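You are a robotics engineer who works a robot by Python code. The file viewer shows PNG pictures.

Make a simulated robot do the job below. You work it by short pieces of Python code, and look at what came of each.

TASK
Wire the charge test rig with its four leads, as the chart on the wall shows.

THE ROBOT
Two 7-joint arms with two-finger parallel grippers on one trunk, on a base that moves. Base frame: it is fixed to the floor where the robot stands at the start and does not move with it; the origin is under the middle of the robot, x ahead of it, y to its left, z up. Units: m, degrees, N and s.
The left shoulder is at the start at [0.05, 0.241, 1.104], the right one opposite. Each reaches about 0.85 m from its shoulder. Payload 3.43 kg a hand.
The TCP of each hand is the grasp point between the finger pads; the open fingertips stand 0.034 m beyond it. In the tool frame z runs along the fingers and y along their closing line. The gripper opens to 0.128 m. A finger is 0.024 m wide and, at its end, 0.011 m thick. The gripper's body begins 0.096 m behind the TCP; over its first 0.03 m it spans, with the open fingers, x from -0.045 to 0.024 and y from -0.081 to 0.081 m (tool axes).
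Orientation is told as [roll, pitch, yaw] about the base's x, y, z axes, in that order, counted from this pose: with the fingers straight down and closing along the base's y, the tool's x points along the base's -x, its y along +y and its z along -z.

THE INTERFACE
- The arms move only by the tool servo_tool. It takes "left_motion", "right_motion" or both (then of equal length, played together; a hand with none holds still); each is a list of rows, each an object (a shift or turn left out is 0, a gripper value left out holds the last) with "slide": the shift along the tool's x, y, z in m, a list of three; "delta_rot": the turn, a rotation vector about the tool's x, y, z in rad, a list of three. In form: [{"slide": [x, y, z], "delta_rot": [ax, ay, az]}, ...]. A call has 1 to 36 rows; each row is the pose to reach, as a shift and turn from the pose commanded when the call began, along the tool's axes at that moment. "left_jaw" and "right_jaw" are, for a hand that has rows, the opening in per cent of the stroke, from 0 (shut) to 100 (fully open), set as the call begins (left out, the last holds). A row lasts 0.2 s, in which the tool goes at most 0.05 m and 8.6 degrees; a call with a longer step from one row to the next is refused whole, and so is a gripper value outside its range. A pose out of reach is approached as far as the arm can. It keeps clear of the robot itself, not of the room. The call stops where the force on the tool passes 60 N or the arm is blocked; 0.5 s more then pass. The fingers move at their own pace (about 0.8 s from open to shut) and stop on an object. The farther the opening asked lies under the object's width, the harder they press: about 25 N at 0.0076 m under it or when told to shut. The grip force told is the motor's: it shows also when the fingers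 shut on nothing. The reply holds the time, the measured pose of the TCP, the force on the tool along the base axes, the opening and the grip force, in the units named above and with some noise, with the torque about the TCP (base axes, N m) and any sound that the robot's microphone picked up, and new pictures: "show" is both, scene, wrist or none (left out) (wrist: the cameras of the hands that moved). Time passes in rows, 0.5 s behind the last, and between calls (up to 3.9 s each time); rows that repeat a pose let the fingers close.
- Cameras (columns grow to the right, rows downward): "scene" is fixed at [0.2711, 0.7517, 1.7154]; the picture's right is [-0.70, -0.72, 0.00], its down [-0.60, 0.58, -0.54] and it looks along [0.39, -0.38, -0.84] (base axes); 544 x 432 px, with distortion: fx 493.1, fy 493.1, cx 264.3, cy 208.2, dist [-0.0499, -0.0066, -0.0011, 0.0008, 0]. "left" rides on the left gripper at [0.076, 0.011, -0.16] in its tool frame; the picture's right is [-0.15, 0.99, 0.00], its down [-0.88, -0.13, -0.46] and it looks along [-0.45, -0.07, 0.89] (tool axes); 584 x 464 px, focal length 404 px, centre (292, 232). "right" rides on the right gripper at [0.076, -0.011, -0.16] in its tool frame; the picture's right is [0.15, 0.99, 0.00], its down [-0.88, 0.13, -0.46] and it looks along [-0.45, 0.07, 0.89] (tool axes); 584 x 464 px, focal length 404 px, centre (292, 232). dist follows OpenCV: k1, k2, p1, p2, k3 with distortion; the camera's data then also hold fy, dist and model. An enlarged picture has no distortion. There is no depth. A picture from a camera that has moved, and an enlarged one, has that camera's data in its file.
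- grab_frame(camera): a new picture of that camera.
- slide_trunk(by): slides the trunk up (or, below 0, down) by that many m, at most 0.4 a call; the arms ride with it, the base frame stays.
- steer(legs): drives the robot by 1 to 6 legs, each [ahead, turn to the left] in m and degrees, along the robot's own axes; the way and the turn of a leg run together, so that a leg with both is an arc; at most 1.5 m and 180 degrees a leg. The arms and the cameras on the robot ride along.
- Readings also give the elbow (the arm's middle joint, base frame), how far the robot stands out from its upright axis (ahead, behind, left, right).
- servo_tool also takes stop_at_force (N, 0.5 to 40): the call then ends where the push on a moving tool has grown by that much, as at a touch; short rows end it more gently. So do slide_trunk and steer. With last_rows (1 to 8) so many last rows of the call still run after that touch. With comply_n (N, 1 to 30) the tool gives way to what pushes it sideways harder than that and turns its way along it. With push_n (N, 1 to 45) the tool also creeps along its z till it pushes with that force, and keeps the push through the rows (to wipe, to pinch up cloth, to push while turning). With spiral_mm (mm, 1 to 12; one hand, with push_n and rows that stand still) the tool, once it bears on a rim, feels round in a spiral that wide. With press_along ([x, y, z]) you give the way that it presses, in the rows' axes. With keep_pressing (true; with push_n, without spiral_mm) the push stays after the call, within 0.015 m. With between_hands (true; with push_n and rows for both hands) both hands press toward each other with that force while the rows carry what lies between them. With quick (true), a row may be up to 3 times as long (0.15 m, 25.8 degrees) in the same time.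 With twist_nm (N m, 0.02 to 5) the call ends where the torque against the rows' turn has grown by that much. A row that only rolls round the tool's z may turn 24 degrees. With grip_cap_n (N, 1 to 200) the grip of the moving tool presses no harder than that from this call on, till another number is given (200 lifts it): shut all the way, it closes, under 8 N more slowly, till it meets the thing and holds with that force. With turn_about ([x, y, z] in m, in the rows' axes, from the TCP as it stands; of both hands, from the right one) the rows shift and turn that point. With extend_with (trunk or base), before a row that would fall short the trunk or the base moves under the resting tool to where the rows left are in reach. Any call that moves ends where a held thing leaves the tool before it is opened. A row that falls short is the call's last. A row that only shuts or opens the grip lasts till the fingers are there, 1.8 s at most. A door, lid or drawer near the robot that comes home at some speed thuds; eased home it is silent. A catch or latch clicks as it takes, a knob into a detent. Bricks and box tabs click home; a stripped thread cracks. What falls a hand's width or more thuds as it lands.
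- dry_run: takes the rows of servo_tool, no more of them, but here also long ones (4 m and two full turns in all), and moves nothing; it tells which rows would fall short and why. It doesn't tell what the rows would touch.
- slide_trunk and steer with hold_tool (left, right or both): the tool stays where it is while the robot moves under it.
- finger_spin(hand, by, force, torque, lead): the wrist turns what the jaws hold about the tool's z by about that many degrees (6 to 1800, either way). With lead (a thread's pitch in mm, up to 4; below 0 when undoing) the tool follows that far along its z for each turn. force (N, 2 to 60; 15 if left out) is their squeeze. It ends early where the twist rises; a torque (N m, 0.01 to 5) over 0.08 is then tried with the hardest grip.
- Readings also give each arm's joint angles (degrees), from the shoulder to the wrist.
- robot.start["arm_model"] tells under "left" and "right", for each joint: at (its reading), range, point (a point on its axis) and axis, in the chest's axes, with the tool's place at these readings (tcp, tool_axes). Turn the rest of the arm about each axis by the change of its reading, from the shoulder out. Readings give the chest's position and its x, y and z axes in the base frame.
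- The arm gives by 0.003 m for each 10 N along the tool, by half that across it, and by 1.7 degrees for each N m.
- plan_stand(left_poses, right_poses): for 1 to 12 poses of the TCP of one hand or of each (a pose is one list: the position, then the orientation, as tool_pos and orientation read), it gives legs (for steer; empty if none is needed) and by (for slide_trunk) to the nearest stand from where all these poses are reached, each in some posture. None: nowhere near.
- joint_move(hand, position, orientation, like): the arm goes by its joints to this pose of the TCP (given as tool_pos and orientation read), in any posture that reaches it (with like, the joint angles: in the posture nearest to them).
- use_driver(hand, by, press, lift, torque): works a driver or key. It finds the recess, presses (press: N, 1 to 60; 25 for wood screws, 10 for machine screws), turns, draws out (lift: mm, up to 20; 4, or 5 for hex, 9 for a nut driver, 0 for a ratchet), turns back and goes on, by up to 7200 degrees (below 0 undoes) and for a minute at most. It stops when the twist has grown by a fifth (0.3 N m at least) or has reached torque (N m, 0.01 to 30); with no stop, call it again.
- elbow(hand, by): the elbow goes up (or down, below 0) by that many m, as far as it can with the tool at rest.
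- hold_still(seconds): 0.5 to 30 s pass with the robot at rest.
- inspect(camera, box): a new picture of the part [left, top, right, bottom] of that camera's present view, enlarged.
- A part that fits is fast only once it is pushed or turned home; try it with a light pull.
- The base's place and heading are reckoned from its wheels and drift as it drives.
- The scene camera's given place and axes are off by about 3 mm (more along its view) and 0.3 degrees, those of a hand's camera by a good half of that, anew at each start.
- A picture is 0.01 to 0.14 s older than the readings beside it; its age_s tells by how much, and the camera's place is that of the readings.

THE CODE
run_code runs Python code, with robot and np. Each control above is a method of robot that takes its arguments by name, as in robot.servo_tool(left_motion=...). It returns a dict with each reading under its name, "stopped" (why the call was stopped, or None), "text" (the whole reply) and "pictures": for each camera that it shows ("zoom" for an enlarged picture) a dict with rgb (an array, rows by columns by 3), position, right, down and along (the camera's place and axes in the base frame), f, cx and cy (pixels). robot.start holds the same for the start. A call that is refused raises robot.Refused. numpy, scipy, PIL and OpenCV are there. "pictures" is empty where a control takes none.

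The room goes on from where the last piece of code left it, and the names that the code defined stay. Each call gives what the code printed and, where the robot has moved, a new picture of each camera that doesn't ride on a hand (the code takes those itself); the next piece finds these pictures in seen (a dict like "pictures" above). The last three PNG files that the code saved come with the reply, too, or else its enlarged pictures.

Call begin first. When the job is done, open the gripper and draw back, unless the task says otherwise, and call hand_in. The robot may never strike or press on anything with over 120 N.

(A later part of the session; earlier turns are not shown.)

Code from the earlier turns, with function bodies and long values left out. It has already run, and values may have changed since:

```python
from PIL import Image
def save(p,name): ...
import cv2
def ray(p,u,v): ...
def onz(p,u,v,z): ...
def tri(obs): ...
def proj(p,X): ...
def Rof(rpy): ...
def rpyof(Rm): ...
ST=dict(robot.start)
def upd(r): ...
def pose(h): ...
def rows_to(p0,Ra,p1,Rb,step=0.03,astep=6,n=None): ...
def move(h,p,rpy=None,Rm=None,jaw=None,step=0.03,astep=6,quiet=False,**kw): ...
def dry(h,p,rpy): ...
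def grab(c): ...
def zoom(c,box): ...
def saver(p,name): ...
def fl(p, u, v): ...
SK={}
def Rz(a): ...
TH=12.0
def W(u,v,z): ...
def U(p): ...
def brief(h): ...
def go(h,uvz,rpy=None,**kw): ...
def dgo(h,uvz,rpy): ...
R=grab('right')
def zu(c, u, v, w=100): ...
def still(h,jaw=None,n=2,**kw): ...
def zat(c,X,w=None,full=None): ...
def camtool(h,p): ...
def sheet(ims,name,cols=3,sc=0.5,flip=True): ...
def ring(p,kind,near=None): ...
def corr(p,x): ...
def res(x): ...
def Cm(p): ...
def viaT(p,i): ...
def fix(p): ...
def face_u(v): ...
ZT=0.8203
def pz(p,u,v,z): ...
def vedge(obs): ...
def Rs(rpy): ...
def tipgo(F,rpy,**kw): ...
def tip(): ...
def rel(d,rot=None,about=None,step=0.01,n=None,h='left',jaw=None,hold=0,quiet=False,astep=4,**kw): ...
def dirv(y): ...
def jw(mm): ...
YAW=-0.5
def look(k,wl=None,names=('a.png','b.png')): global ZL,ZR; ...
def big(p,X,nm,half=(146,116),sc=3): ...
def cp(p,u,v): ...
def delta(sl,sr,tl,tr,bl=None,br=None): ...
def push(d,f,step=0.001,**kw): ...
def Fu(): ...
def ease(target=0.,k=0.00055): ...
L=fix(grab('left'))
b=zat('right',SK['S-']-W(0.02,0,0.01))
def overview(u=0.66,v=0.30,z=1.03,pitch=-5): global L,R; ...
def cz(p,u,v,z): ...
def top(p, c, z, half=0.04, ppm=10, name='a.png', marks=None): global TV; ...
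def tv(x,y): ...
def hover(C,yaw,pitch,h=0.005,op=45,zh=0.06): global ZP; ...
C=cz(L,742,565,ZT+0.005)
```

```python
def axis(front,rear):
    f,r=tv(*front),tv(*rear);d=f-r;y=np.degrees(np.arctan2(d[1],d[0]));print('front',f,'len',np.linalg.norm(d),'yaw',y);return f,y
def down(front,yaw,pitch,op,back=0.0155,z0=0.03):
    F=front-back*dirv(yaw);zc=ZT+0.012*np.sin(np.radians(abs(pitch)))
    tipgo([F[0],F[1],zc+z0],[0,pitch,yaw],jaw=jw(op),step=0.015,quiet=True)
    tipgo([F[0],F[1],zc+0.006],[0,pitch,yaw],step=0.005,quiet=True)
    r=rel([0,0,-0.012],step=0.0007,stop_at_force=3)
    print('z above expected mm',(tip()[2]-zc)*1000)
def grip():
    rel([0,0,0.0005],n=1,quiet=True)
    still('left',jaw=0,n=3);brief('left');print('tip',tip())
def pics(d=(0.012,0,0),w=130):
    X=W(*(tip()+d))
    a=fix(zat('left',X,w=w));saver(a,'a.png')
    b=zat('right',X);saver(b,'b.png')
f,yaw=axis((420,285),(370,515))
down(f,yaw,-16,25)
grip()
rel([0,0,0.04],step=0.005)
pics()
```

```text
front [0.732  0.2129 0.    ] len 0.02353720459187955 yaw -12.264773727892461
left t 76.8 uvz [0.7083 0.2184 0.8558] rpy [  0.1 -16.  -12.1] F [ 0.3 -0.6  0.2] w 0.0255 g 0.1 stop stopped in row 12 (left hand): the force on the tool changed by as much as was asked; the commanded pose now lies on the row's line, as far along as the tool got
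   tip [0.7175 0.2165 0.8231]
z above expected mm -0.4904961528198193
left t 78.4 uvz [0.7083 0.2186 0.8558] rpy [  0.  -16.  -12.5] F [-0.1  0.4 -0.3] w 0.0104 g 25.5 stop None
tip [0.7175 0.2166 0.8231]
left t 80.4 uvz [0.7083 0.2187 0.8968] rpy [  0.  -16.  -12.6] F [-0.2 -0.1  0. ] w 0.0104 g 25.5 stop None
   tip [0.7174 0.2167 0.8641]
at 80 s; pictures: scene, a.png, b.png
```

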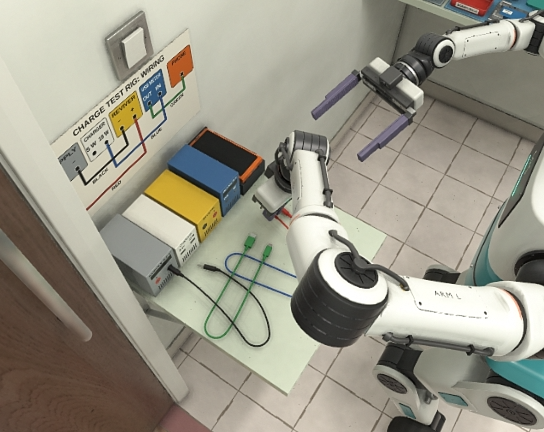

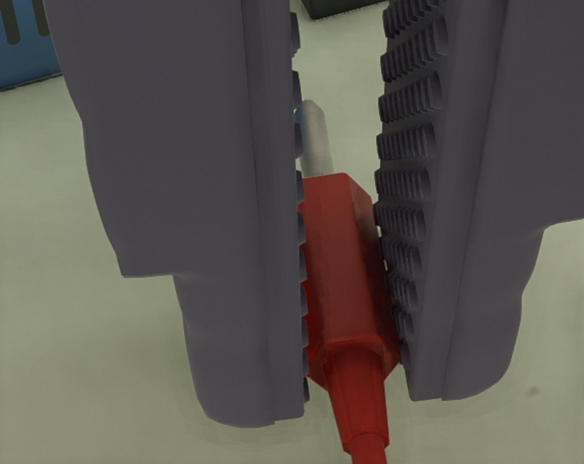

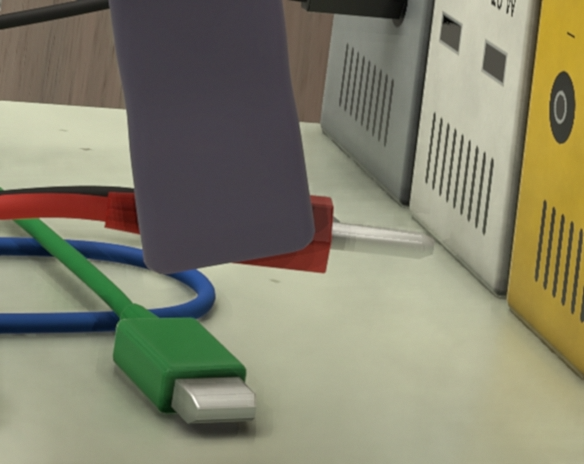

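```python
tipgo([0.75,0.23,0.97],[0,-16,-10],step=0.012)
tipgo([0.76,0.34,0.96],[0,-16,-10],step=0.012)
R=grab('right');saver(R,'a.png')
L=fix(grab('left'));saver(L,'b.png')
```

```text
left t 82.9 uvz [0.7414 0.2294 1.0045] rpy [  0.2 -15.7  -9.7] F [-0.2 -0.4 -0.1] w 0.0104 g 25.1 stop None
left t 85.4 uvz [0.7509 0.3445 0.9906] rpy [  0.1 -15.8 -10.2] F [ 0.8 -0.2 -0.9] w 0.0104 g 25.0 stop None
at 85 s; pictures: scene, a.png, b.png
```

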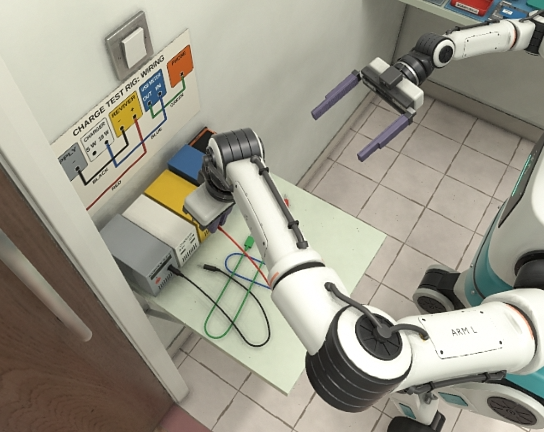

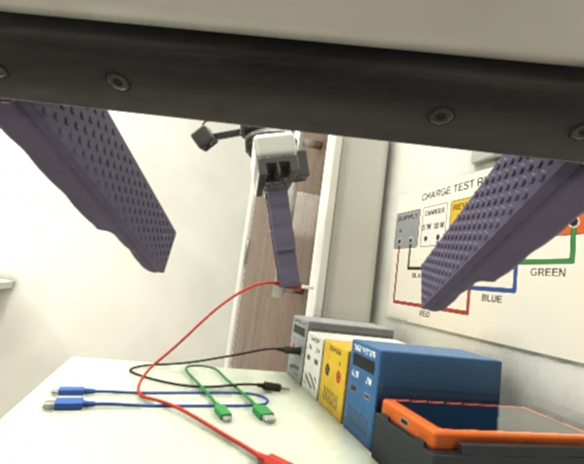

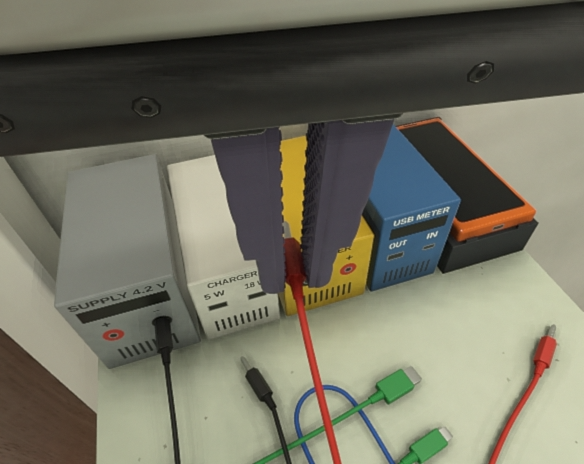

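```python
def sidecam(k,off=(-0.12,-0.36,0.085),rpy=(0,-66,72)):
    Rm=Rs(rpy);c=SK[k]+W(*off);t=c-Rm@np.array([0.076,-0.011,-0.16])
    print('tcp',U(t));move('right',t,Rm=Rm,step=0.02)
tipgo([0.76,0.461,0.92],[0,-16,YAW],step=0.012)
tipgo([0.768,0.4615,0.875],[0,-16,YAW],step=0.008)
sidecam('S+')
tipgo([0.777,0.4612,0.8635],[0,-16,YAW],step=0.004);print(tip())
look('S+')
R=grab('right');saver(R,'c.png')
```

```text
left t 88.0 uvz [0.7505 0.4595 0.9514] rpy [ -0.1 -16.4  -0.2] F [0.7 0.1 0. ] w 0.0104 g 25.0 stop None
left t 89.5 uvz [0.7575 0.4607 0.9085] rpy [ -0.3 -16.   -0.5] F [ 0.7 -0.7  0.4] w 0.0104 g 25.3 stop None
tcp [0.7388 0.273  0.9532]
right t 92.8 uvz [0.7363 0.2753 0.954 ] rpy [  0.4 -65.9  72. ] F [0.1 0.1 0. ] w 0.128 g 0.1 stop None
left t 94.1 uvz [0.7693 0.4612 0.8939] rpy [  0.1 -15.6  -0.7] F [-0.3  0.2 -0.2] w 0.0104 g 24.7 stop None
[0.7784 0.4612 0.8612]
at 95 s; pictures: scene, a.png, b.png, c.png
```

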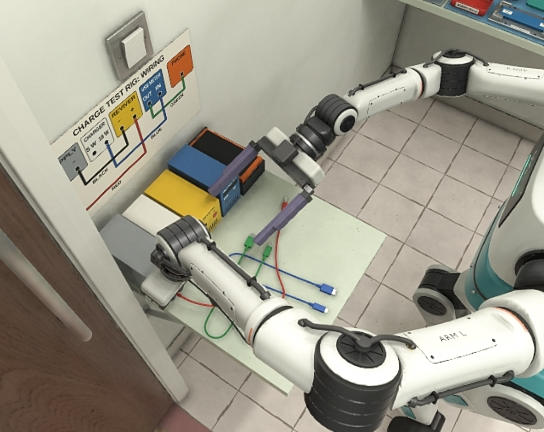

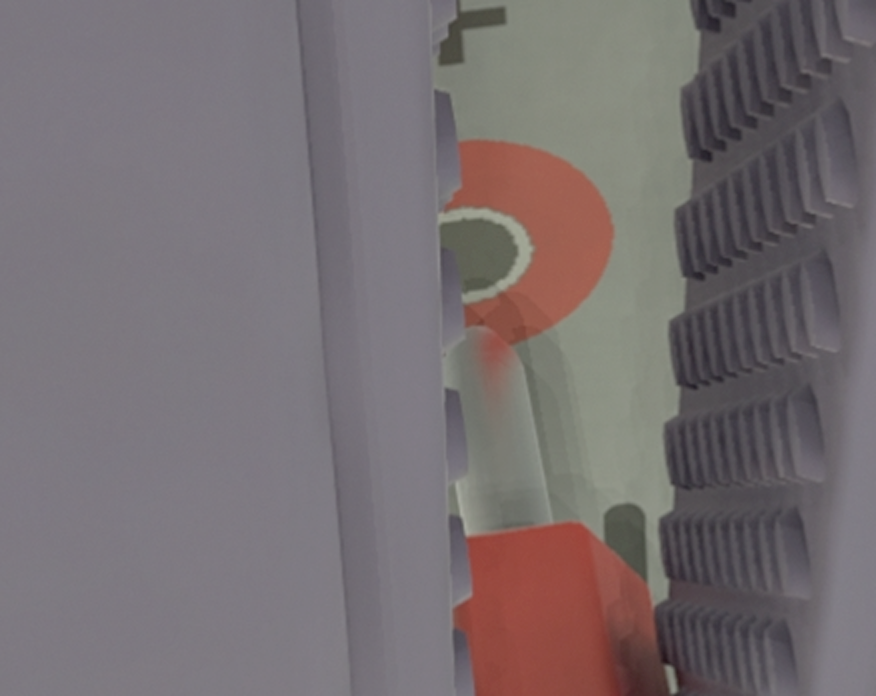

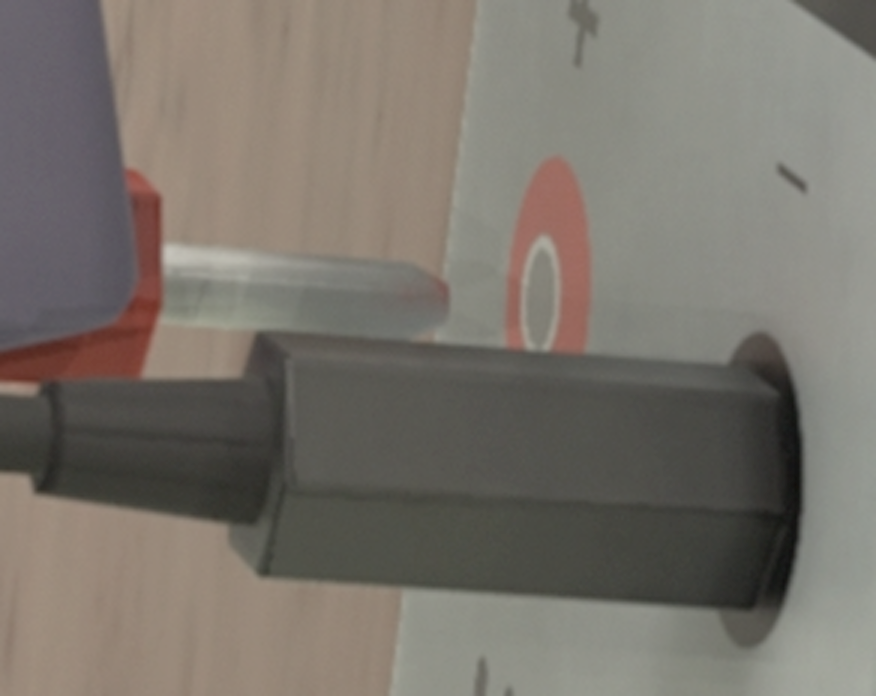

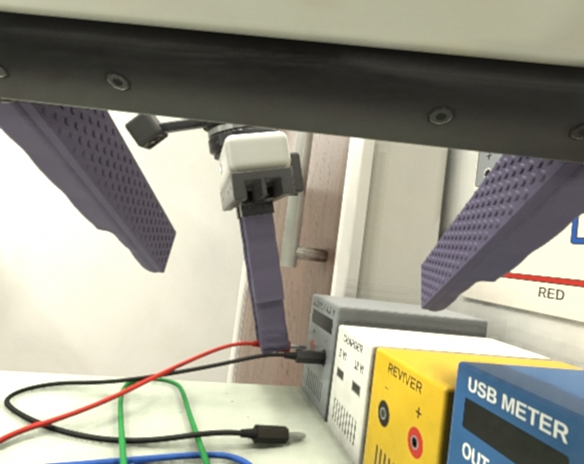

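```python
D=delta((466,256),(541,295),(477,338),(447,303),(514,578),(155,284))
def insert(D,depth,fmax=14,f1=6):
    # side offset first, then in
    n=dirv(YAW);along=D@n;side=D-along*n
    if np.linalg.norm(side)>0.00015: rel(side,n=2,quiet=True)
    t0=tip()
    r=push(along+0.004,f1,step=0.0008)
    if r['stopped']: return False
    for i in range(12):
        r=push(0.003,10,step=0.00075,quiet=True);f=U(ST['left_ft_force'])
        print('  in mm',round(((tip()-t0)@n-along)*1000,1),'F',np.round(f,1),r['stopped'])
        if 'snap' in r['text'] or 'click' in r['text']: return True
        if r['stopped'] or f[0]<-fmax: return False
    return False
ok=insert(D,0.015);print(ok)
look('S+')
```

```text
socket [0.8129 0.4596 0.866 ] [1.0, 1.0] tip [0.8082 0.4598 0.8653] [0.9, 0.9] S-T mm [ 4.7563 -0.2026  0.7219]
base [0.7932 0.4603 0.8652] [0.7, 0.7] len 0.01498495993763609 yaw -1.9345196331439198 up 0.31954486965613726
left t 97.6 uvz [0.7768 0.4622 0.8961] rpy [  0.2 -15.7  -0.6] F [-0.1  1.3  0. ] w 0.0104 g 24.7 stop None
   tip [0.786  0.4622 0.8634]
  in mm 6.5 F [-2.9  0.4  1.5] None
  in mm 8.1 F [-2.   0.2  1.1] None
  in mm 10.1 F [-5.  -0.3  1.1] None
  in mm 12.7 F [-8.7 -0.7  1. ] None
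heard: snap
  in mm 15.4 F [-6.9  0.7  2. ] None
True
at 104 s; pictures: scene, a.png, b.png
```

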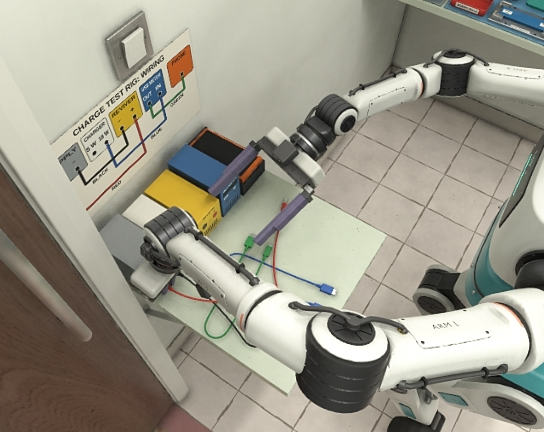

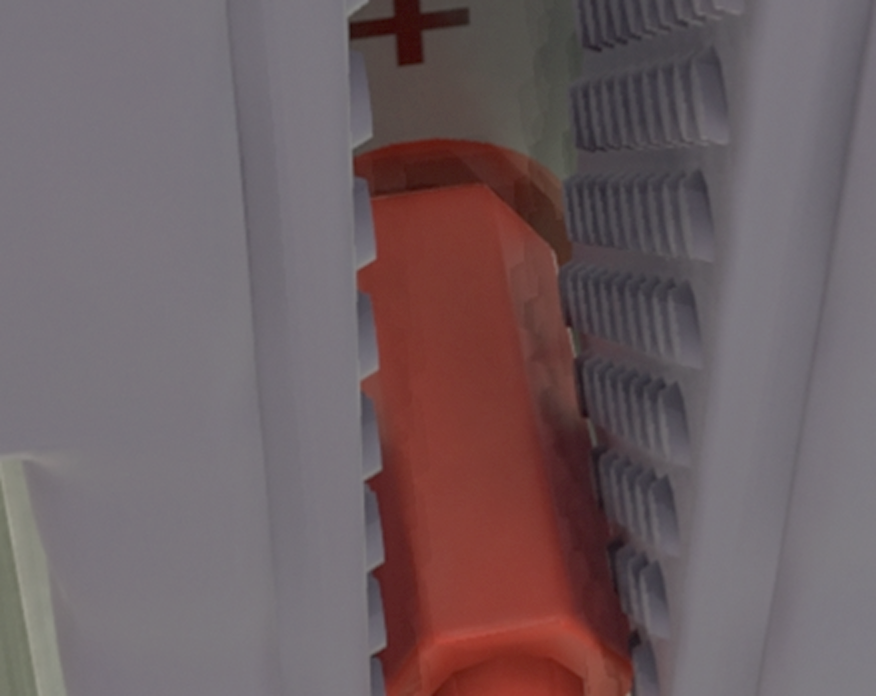

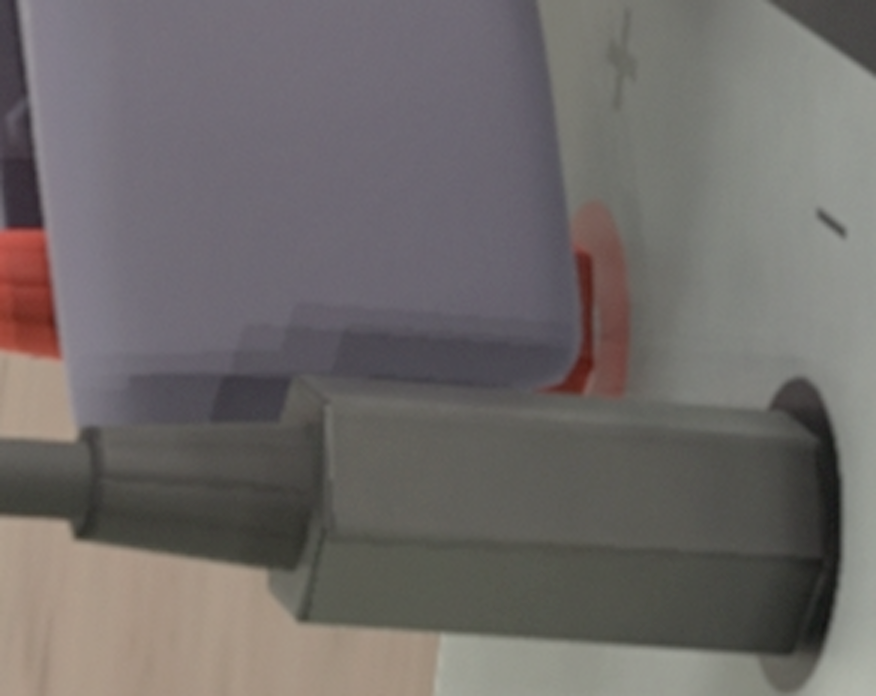

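```python
def seat(fmax=11.5):
    for i in range(5):
        f=Fu();print('  seat F',np.round(f,1),tip())
        if f[0]<-fmax: break
        push(min(0.003,(fmax+0.8+f[0])*0.0006),8,step=0.0006,quiet=True)
def release(op,pull=2.0):
    ease(pull)
    f=Fu();rel(dirv(YAW)*f[0]*0.00055,n=1,quiet=True)
    still('left',jaw=jw(op),n=3);brief('left')
    rel([-0.003,0,0.025],step=0.005,quiet=True)
    rel([-0.03,0,0.04],quiet=True)
seat()
release(18)
b=zat('right',SK['S+']-W(0.012,0.015,0.0));saver(b,'c.png')
go('right',[0.68,0.02,0.98],[0,-66,72],step=0.02)
overview(0.68,0.27,1.03,-2)
```

```text
seat F [-7.9  0.5  0.7] [0.798  0.4625 0.8632]
  seat F [-11.    0.2   1.5] [0.7982 0.4625 0.8626]
  seat F [-12.8  -0.6   1.3] [0.7981 0.4624 0.8627]
  F [-12.7  -0.1   2.2] tip [0.7982 0.4625 0.8627]
  F [-2.3  0.8 -2.6] tip [0.7982 0.4624 0.8625]
  F [ 2.6  0.5 -0.3] tip [0.7982 0.4624 0.8623]
left t 113.1 uvz [0.7898 0.4611 0.8956] rpy [  0.2 -15.8  -0.7] F [-1.1 -0.1 -0.4] w 0.0182 g 0.0 stop None
right t 119.2 uvz [0.6783 0.0192 0.9782] rpy [  0.1 -66.1  71.9] F [0.8 0.3 0.4] w 0.128 g 0.1 stop None
left t 121.2 uvz [0.6801 0.2689 1.0287] rpy [ 0.1 -2.2  0.2] F [ 0.4 -0.3  0.8] w 0.1277 g 0.2 stop None
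at 122 s; pictures: scene, c.png, a.png, b.png
```

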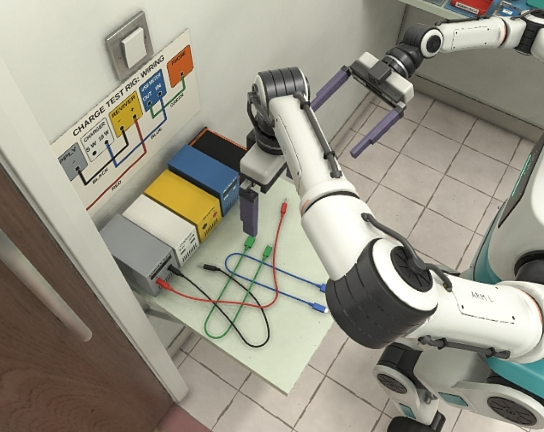

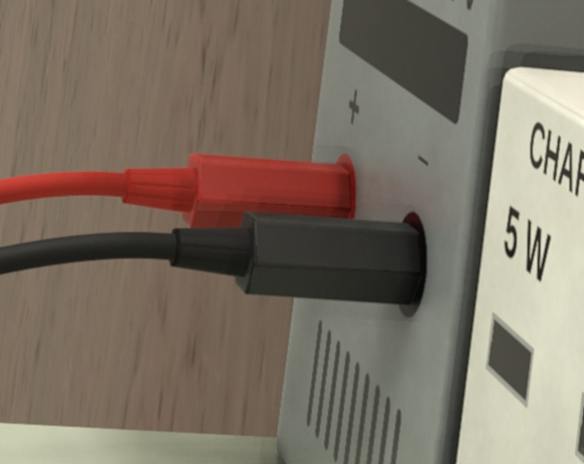

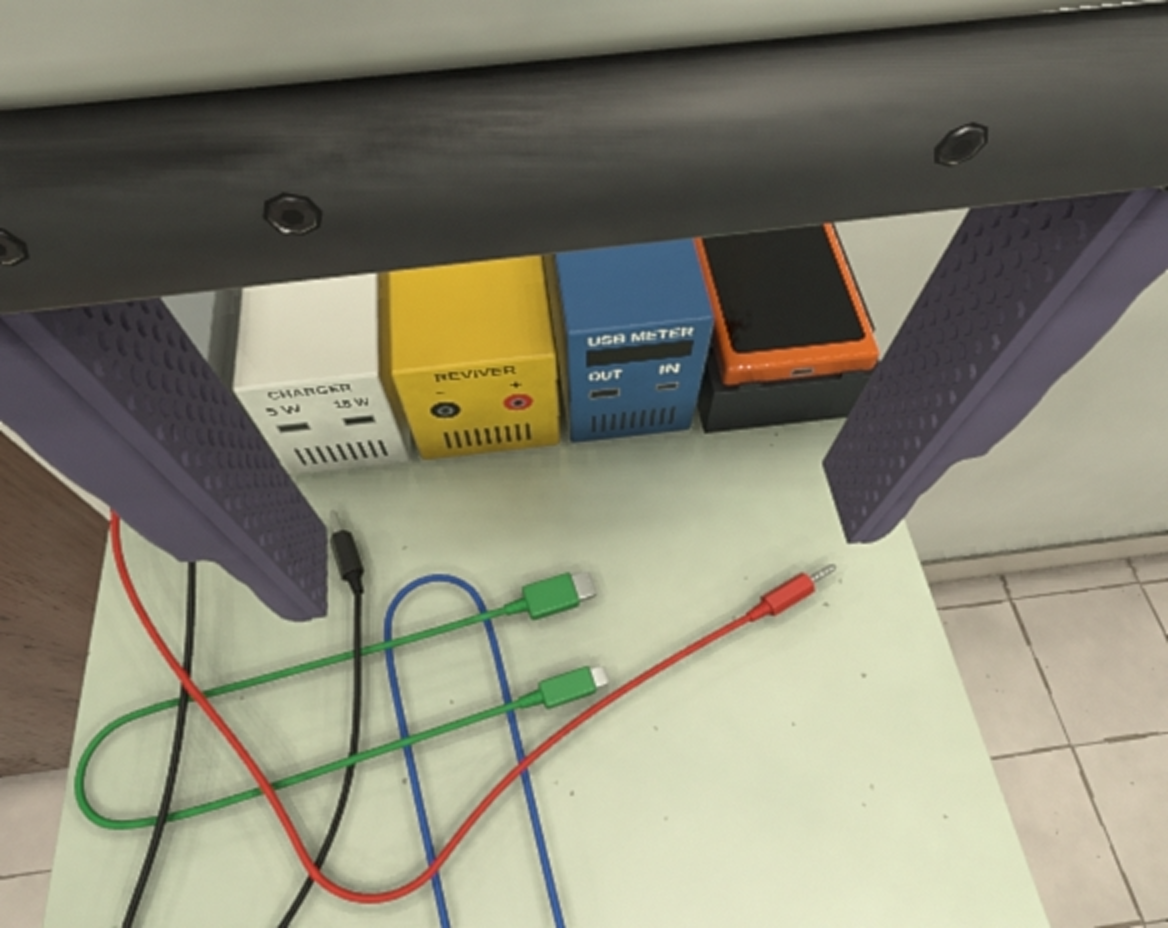

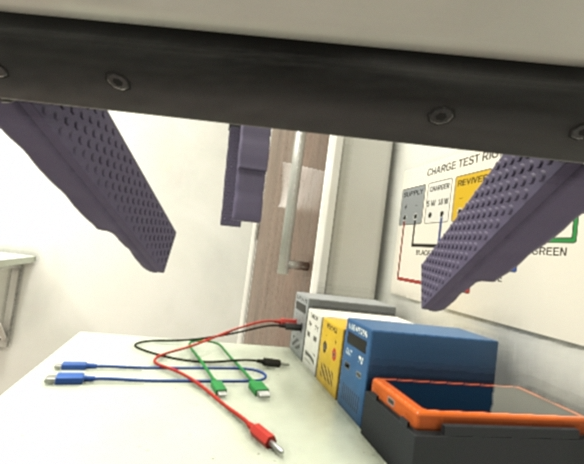

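```python
C=cz(L,787,594,ZT+0.005);d=cz(L,835,568,ZT+.005)-cz(L,755,613,ZT+.005);yaw=np.degrees(np.arctan2(d[1],d[0]));print(C,yaw)
go('right',[0.68,-0.06,0.98],[0,-66,72],step=0.02)
hover(C,yaw,-10)
```

```text
[0.7132 0.1695 0.8253] -69.42100186852028
right t 122.8 uvz [ 0.6799 -0.0603  0.9795] rpy [ -0.9 -65.9  72.8] F [ 0.7 -0.   0.7] w 0.128 g 0.1 stop None
left t 124.9 uvz [0.7051 0.192  0.9419] rpy [ -1.   -8.3 -52.1] F [-0.1  0.4  0. ] w 0.0452 g 0.1 stop None
at 125 s; pictures: scene, a.png
```

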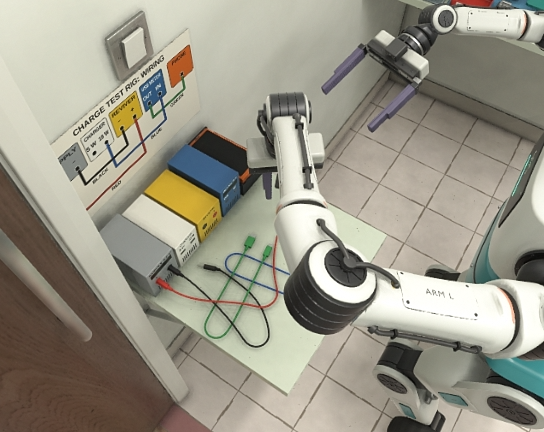

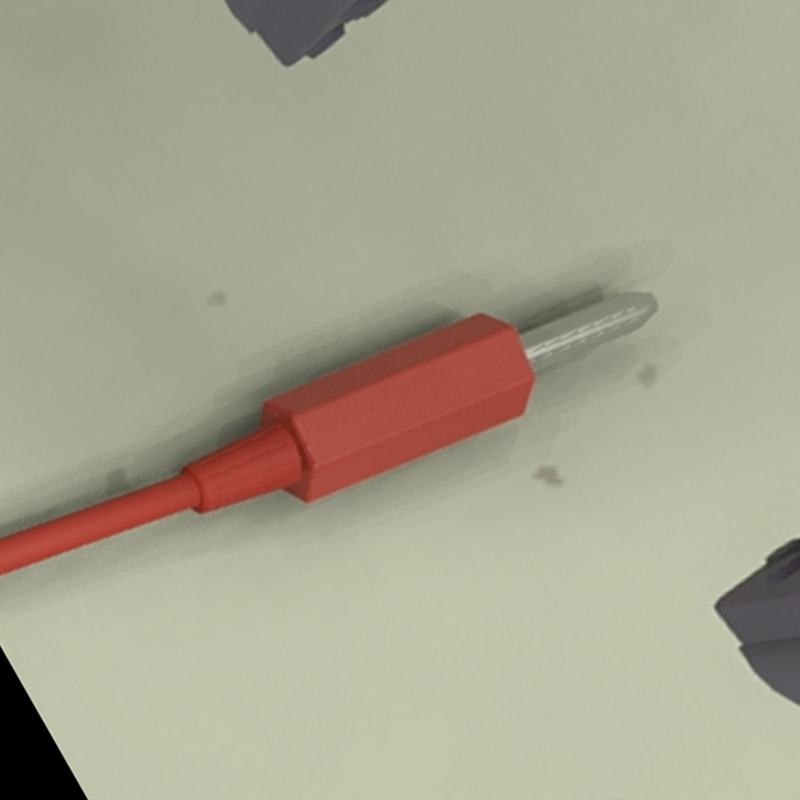

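```python
r=upd(robot.hold_still(seconds=0.5));print(r['text'])
f,yaw=axis((503,363),(286,451))
F=f-0.0155*dirv(yaw)
Rm=Rs([0,-10,yaw]);p0,Ra=pose('left')
print(robot.dry_run(left_motion=rows_to(p0,Ra,W(F[0],F[1],ZT+0.003)-0.034*Rm[:,2],Rm))['text'])
```

```text
time_s: 125.9
left_tool_pos: [0.6496, 0.3345, 0.9421]
left_orientation: [-1.0, -8.5, -39.8]
left_ft_force: [-0.3, -0.4, 0.3]
left_mean force: [-0.22, -0.08, 0.17]
left_torque: [0.01, 0.0, 0.01]
left_width: 0.0452
left_finger_force: 0.0
left_joint angles: [-65.9, 146.6, 68.9, 91.0, 110.8, -74.5, 0.8]
left_elbow: [0.3886, 0.5399, 1.2034]
right_tool_pos: [0.6803, 0.0828, 0.9807]
right_orientation: [-0.8, -65.8, 84.8]
right_ft_force: [-0.2, -0.1, -0.7]
right_mean force: [-0.33, 0.0, 0.16]
right_torque: [0.0, -0.01, 0.0]
right_width: 0.128
right_finger_force: 0.0
right_joint angles: [58.8, 61.6, -56.6, 110.2, 117.4, -44.1, -43.3]
right_elbow: [0.4692, -0.3634, 1.0287]
trunk travel left (down, up): [-0.275, 0.126]
robot x, y, heading: [0.1749, 0.0942, 11.6]
stands out: [0.572, 0.28, 0.467, 0.577]
chest position: [0.178, 0.0923, 1.1045]
chest axes: [[0.9791, 0.2036, 0.0], [-0.2036, 0.9791, 0.0], [0.0, 0.0, 1.0]]
front [0.7169 0.1592 0.    ] len 0.02341644721130856 yaw -67.92597189129658
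left hand would fall short: row 1, 2, 3 (row 1: joint 1, 2 at its end (1 is at the shoulder); short by 0.01 m and 2.0 degrees; another posture of the arm reaches the last pose; with extend_with the robot looks for a place from which the rows are in reach)
at 126 s; pictures: scene
```

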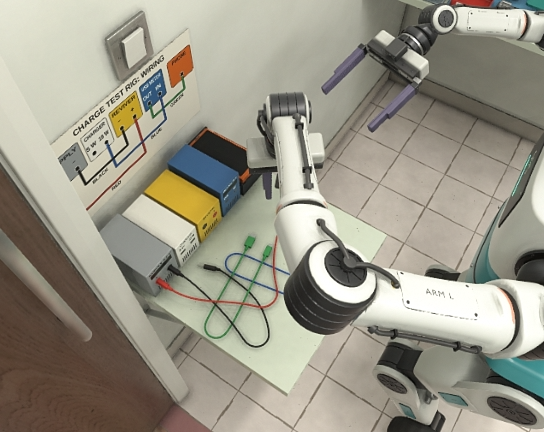

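```python
STD=('time_s','left_','right_','trunk','robot x','stands','chest','left joints','right joints')
def extra(r):
    for l in r['text'].split('\n'):
        if not l.startswith(STD): print('   >>',l)
_move=move
def move(*a,**k):
    r=_move(*a,**k);extra(r);return r
go('left',[0.66,0.27,1.05],[0,-5,-20])
go('left',[0.50,0.55,1.08],[0,0,0])
q=ST['left_joint angles'];print(q,U(ST['left_elbow']))
like=[q[0]+180,180-q[1],q[2]-180,*q[3:]]
print(like)
```

```text
left t 127.5 uvz [0.6604 0.2716 1.0525] rpy [  0.2  -5.1 -20.1] F [-0.   0.8  0.4] w 0.0452 g 0.0 stop None
left t 130.3 uvz [0.5018 0.5491 1.0828] rpy [0.  0.2 0. ] F [-0.3 -0.3  0.8] w 0.0452 g 0.1 stop None
[19.1, 103.9, 9.6, 100.3, 110.0, -115.6, 13.9] [0.2365 0.5924 1.186 ]
[199.1, 76.1, -170.4, 100.3, 110.0, -115.6, 13.9]
at 130 s; pictures: scene
```

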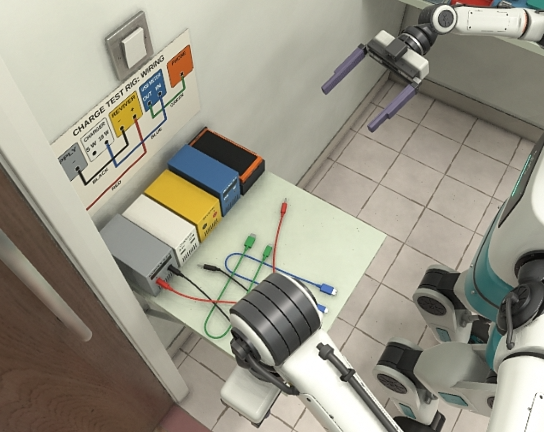

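```python
try:
    r=upd(robot.joint_move(hand='left',position=W(0.56,0.50,1.05).tolist(),orientation=[0,0,TH],like=[125,70,-100,100,115,-100,15]));extra(r);brief('left');print(ST['left_joint angles'],U(ST['left_elbow']))
except robot.Refused as e: print(e)
p0,Ra=pose('left')
print(robot.dry_run(left_motion=rows_to(p0,Ra,W(F[0],F[1],ZT+0.003)-0.034*Rm[:,2],Rm))['text'])
```

```text
left t 134.7 uvz [0.5607 0.5009 1.0497] rpy [0.2 0.1 0.2] F [-0.3  0.2 -0.1] w 0.0452 g 0.0 stop None
[141.3, 77.9, -114.5, 100.8, 105.3, -113.5, 24.3] [0.3033 0.5946 1.165 ]
every row is in reach
at 135 s; pictures: scene
```

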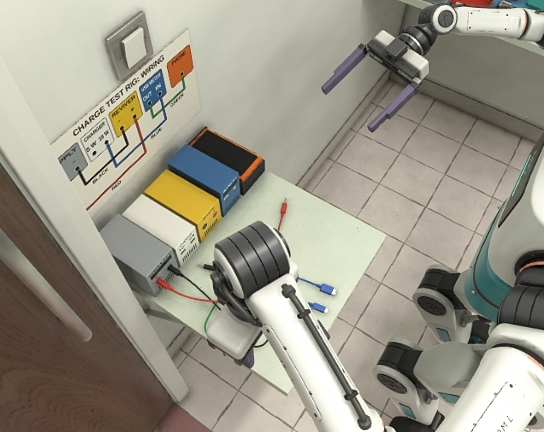

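```python
go('left',[0.68,0.24,1.0],[0,-8,-45])
hover(C,yaw,-10);print(ST['left_joint angles'])
```

```text
left t 137.2 uvz [0.6788 0.2384 1.0021] rpy [ -0.3  -8.1 -45. ] F [-0.7  0.2  0. ] w 0.0452 g 0.0 stop None
left t 138.6 uvz [0.7153 0.1634 0.913 ] rpy [  0.1 -10.2 -68.1] F [ 0.3 -0.5  1. ] w 0.0452 g 0.0 stop None
[108.4, 30.1, -108.9, 88.0, 108.7, -71.4, -14.4]
at 139 s; pictures: scene, a.png
```

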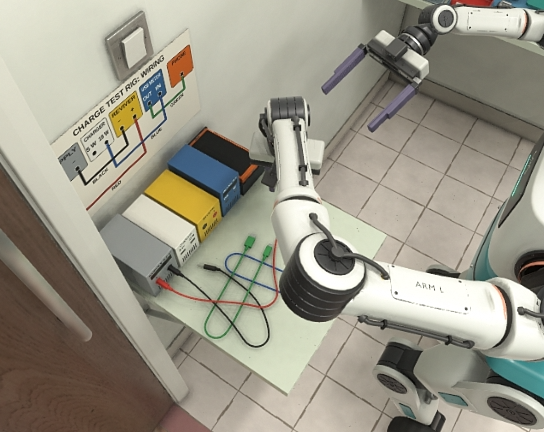

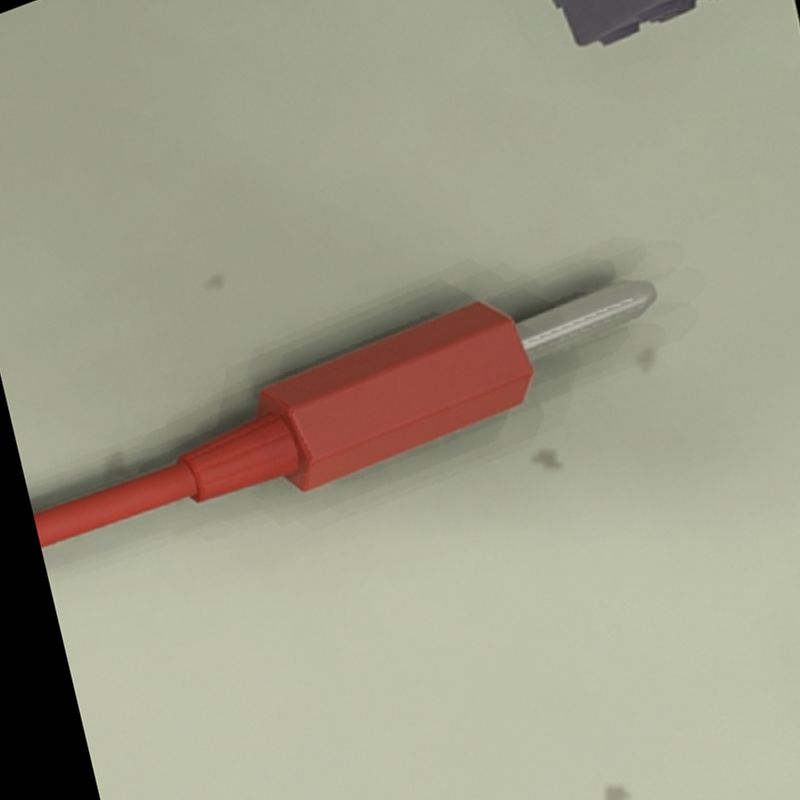

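```python
f,yaw=axis((501,352),(283,440))
down(f,yaw,-10,25,back=0.016)
grip()
rel([0,0,0.04],step=0.005)
tipgo([0.735,0.20,0.93],[0,-10,-50],step=0.012,astep=4)
tipgo([0.765,0.282,0.91],[0,-10,YAW],step=0.012,astep=4)
sidecam('R+')
tipgo([0.770,0.2821,0.872],[0,-10,YAW],step=0.008)
tipgo([0.7755,0.2821,0.862],[0,-10,YAW],step=0.004);print(tip())
look('R+')
R=grab('right');saver(R,'c.png')
```

```text
front [0.718  0.1594 0.    ] len 0.023509147155947617 yaw -68.0175617968813
left t 144.6 uvz [0.7104 0.1817 0.856 ] rpy [  0.1  -9.8 -68.1] F [0.1 0.3 0.5] w 0.0251 g 0.0 stop stopped in row 13 (left hand): the force on the tool changed by as much as was asked; the commanded pose now lies on the row's line, as far along as the tool got
   tip [0.7126 0.1763 0.8225]
z above expected mm 0.11240434885506634
left t 146.0 uvz [0.7104 0.1817 0.856 ] rpy [  0.1  -9.8 -68.1] F [-0.8 -0.5  0. ] w 0.0103 g 24.6 stop None
tip [0.7126 0.1763 0.8225]
left t 148.0 uvz [0.7108 0.1813 0.896 ] rpy [  0.1  -9.8 -68.1] F [-1.4 -0.1  0. ] w 0.0103 g 25.3 stop None
   tip [0.713  0.1759 0.8625]
left t 149.8 uvz [0.7303 0.2063 0.9632] rpy [  0.1 -10.  -50. ] F [ 0.4  0.8 -0.5] w 0.0103 g 25.5 stop None
left t 152.8 uvz [0.7595 0.2823 0.9427] rpy [-0.2 -9.7 -0.4] F [-0.5 -1.2  0.4] w 0.0103 g 25.9 stop None
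tcp [0.7367 0.0939 0.9532]
right t 155.1 uvz [0.7343 0.0943 0.9517] rpy [  0.6 -66.2  71.7] F [ 0.1 -0.3 -0.5] w 0.128 g 0.0 stop None
left t 156.3 uvz [0.7633 0.2815 0.9049] rpy [  0.2 -10.1  -0.4] F [ 0.5  0.1 -0.2] w 0.0103 g 25.0 stop None
left t 157.2 uvz [0.7704 0.2825 0.8963] rpy [  0.1 -10.1  -0.4] F [-0.  -0.1  0.3] w 0.0103 g 25.3 stop None
[0.7763 0.2825 0.8628]
at 158 s; pictures: scene, a.png, b.png, c.png
```

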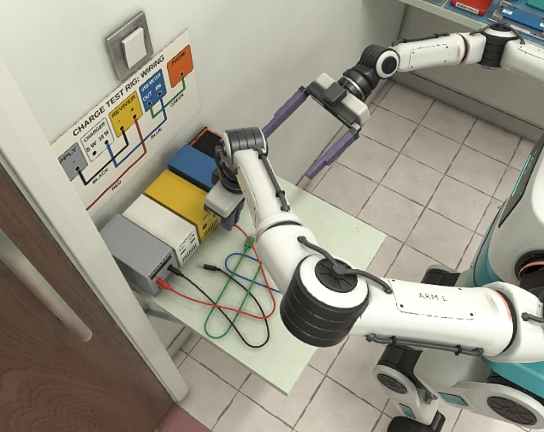

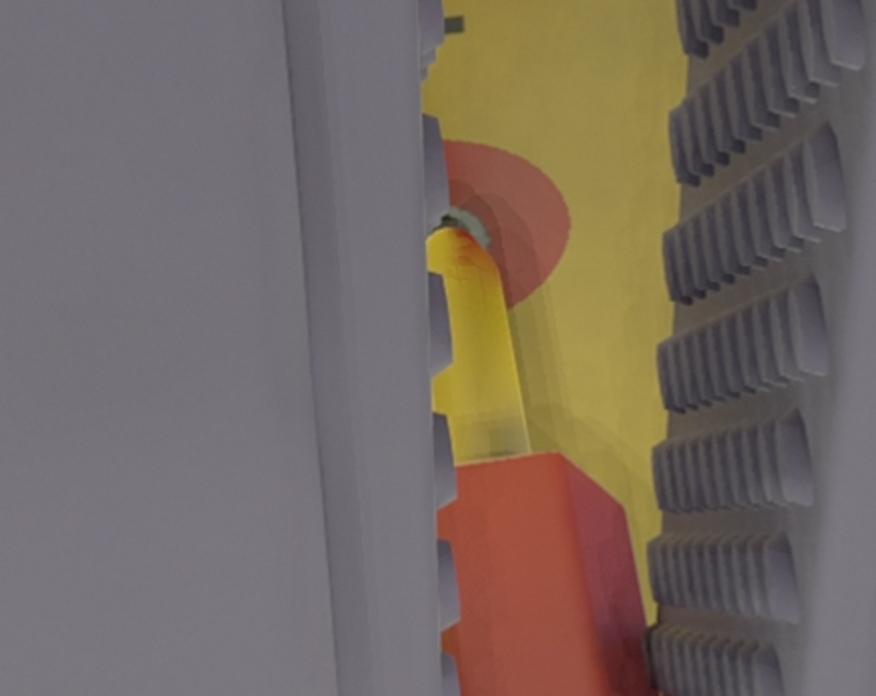

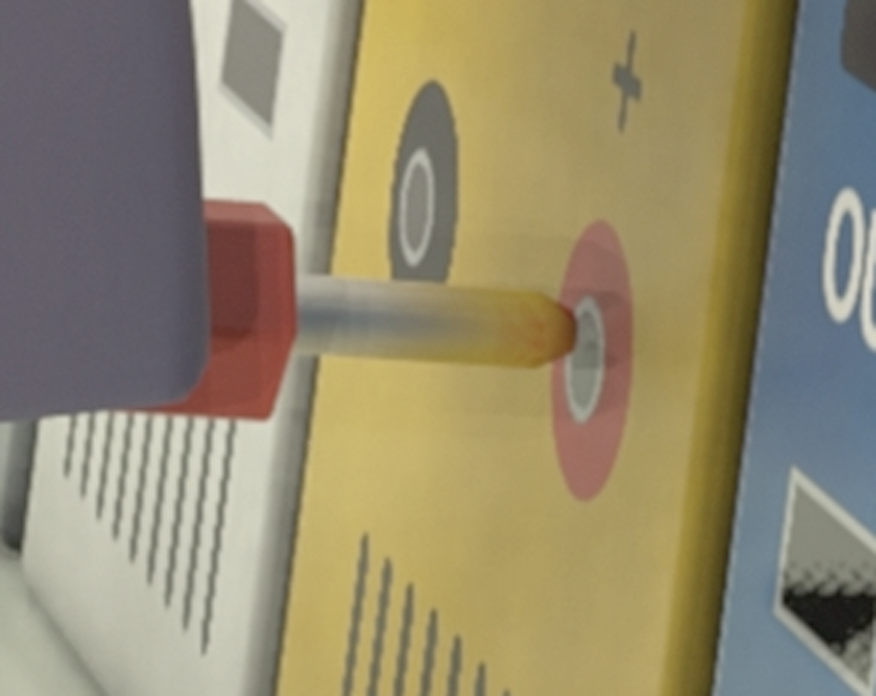

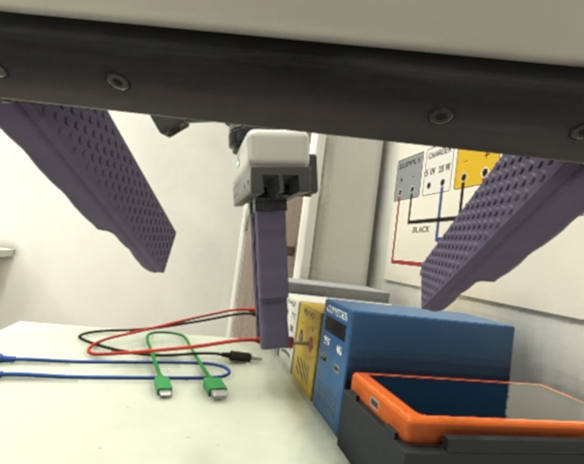

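```python
D=delta((424,251),(585,360),(453,238),(576,333),(492,505),(290,314))
rel([-0.002,0,0],n=1,quiet=True);D=D+[0.002,0,0]
ok=insert(D,0.015);print(ok)
if ok: seat()
look('R+')
```

```text
socket [0.8129 0.2823 0.8639] [0.8, 0.8] tip [0.8119 0.281  0.8656] [0.6, 0.6] S-T mm [ 1.0182  1.2931 -1.695 ]
base [0.7966 0.2814 0.8653] [0.7, 0.7] len 0.015269262079737785 yaw -1.5988818077411027 up 0.9480924598324465
left t 161.0 uvz [0.7749 0.2822 0.8946] rpy [  0.2 -10.1  -0.3] F [-1.5  1.2  1.4] w 0.0103 g 25.1 stop None
   tip [0.7809 0.2822 0.8611]
  in mm 5.8 F [-3.4  0.   0.9] None
  in mm 9.0 F [-3.4 -1.   1.2] None
  in mm 10.1 F [-5.1  1.6  0.7] None
  in mm 12.7 F [-9.1  1.5  2.8] None
heard: snap
  in mm 15.8 F [-7.9  1.2  2. ] None
True
  seat F [-7.5  1.2  1.6] [0.7927 0.2825 0.862 ]
  seat F [-11.2   1.3   2.5] [0.7928 0.2825 0.8621]
  seat F [-11.7   2.    2.6] [0.7928 0.2825 0.8621]
at 171 s; pictures: scene, a.png, b.png
```

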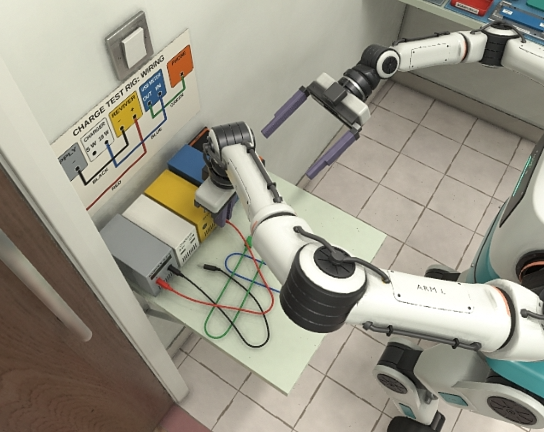

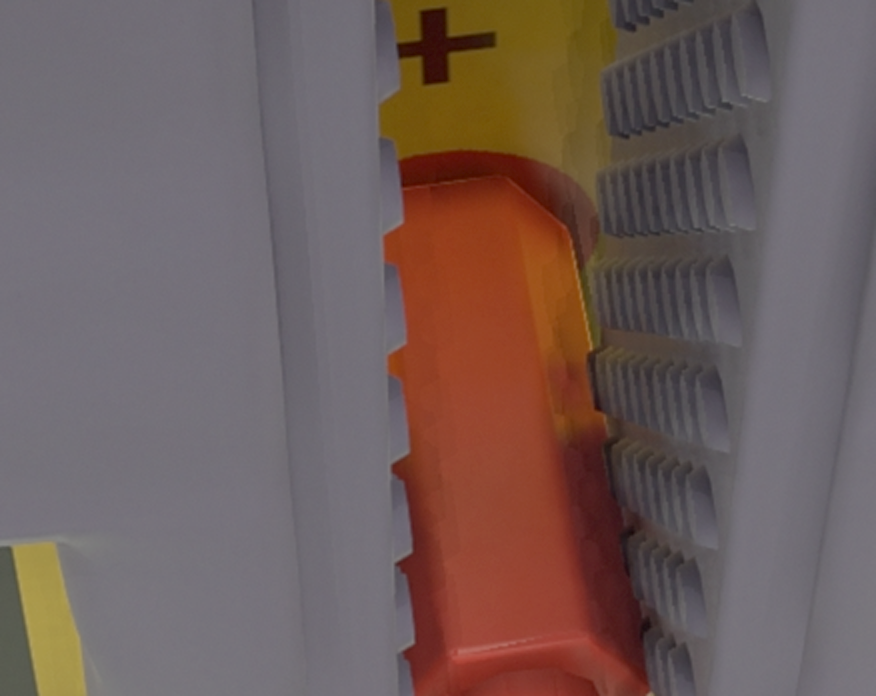

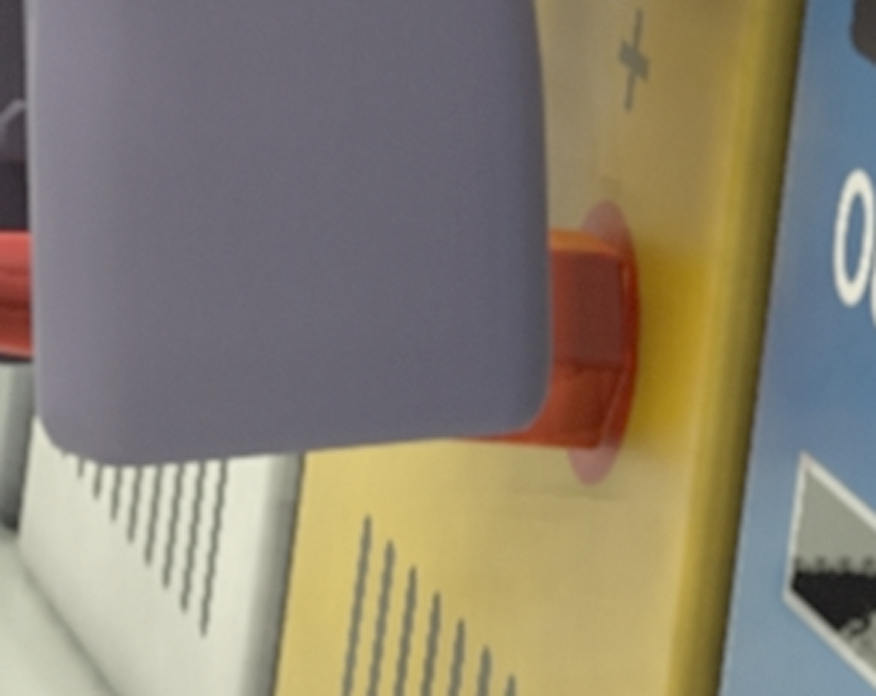

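```python
release(18)
b=zat('right',SK['R+']-W(0.012,0.0,0.0));saver(b,'c.png')
go('right',[0.70,-0.04,0.97],[0,-66,72],step=0.02)
overview(0.69,0.28,0.99,-2)
```

```text
F [-11.2   1.3   2.5] tip [0.7928 0.2825 0.8621]
  F [-3.5  0.5 -0.4] tip [0.7928 0.2824 0.8619]
  F [ 2.3  0.5 -0.5] tip [0.7928 0.2826 0.8616]
left t 176.3 uvz [0.7875 0.284  0.8937] rpy [ -0.3 -10.1  -0.4] F [-0.1 -0.4  0.8] w 0.0183 g 0.1 stop None
right t 181.2 uvz [ 0.6992 -0.0406  0.9693] rpy [ -0.4 -66.   72.4] F [-0.7 -0.3 -1. ] w 0.128 g 0.1 stop None
left t 182.8 uvz [0.6906 0.2815 0.992 ] rpy [-0.1 -1.8  0. ] F [ 0.2 -1.1 -0.2] w 0.1277 g 0.1 stop None
at 183 s; pictures: scene, c.png, a.png, b.png
```

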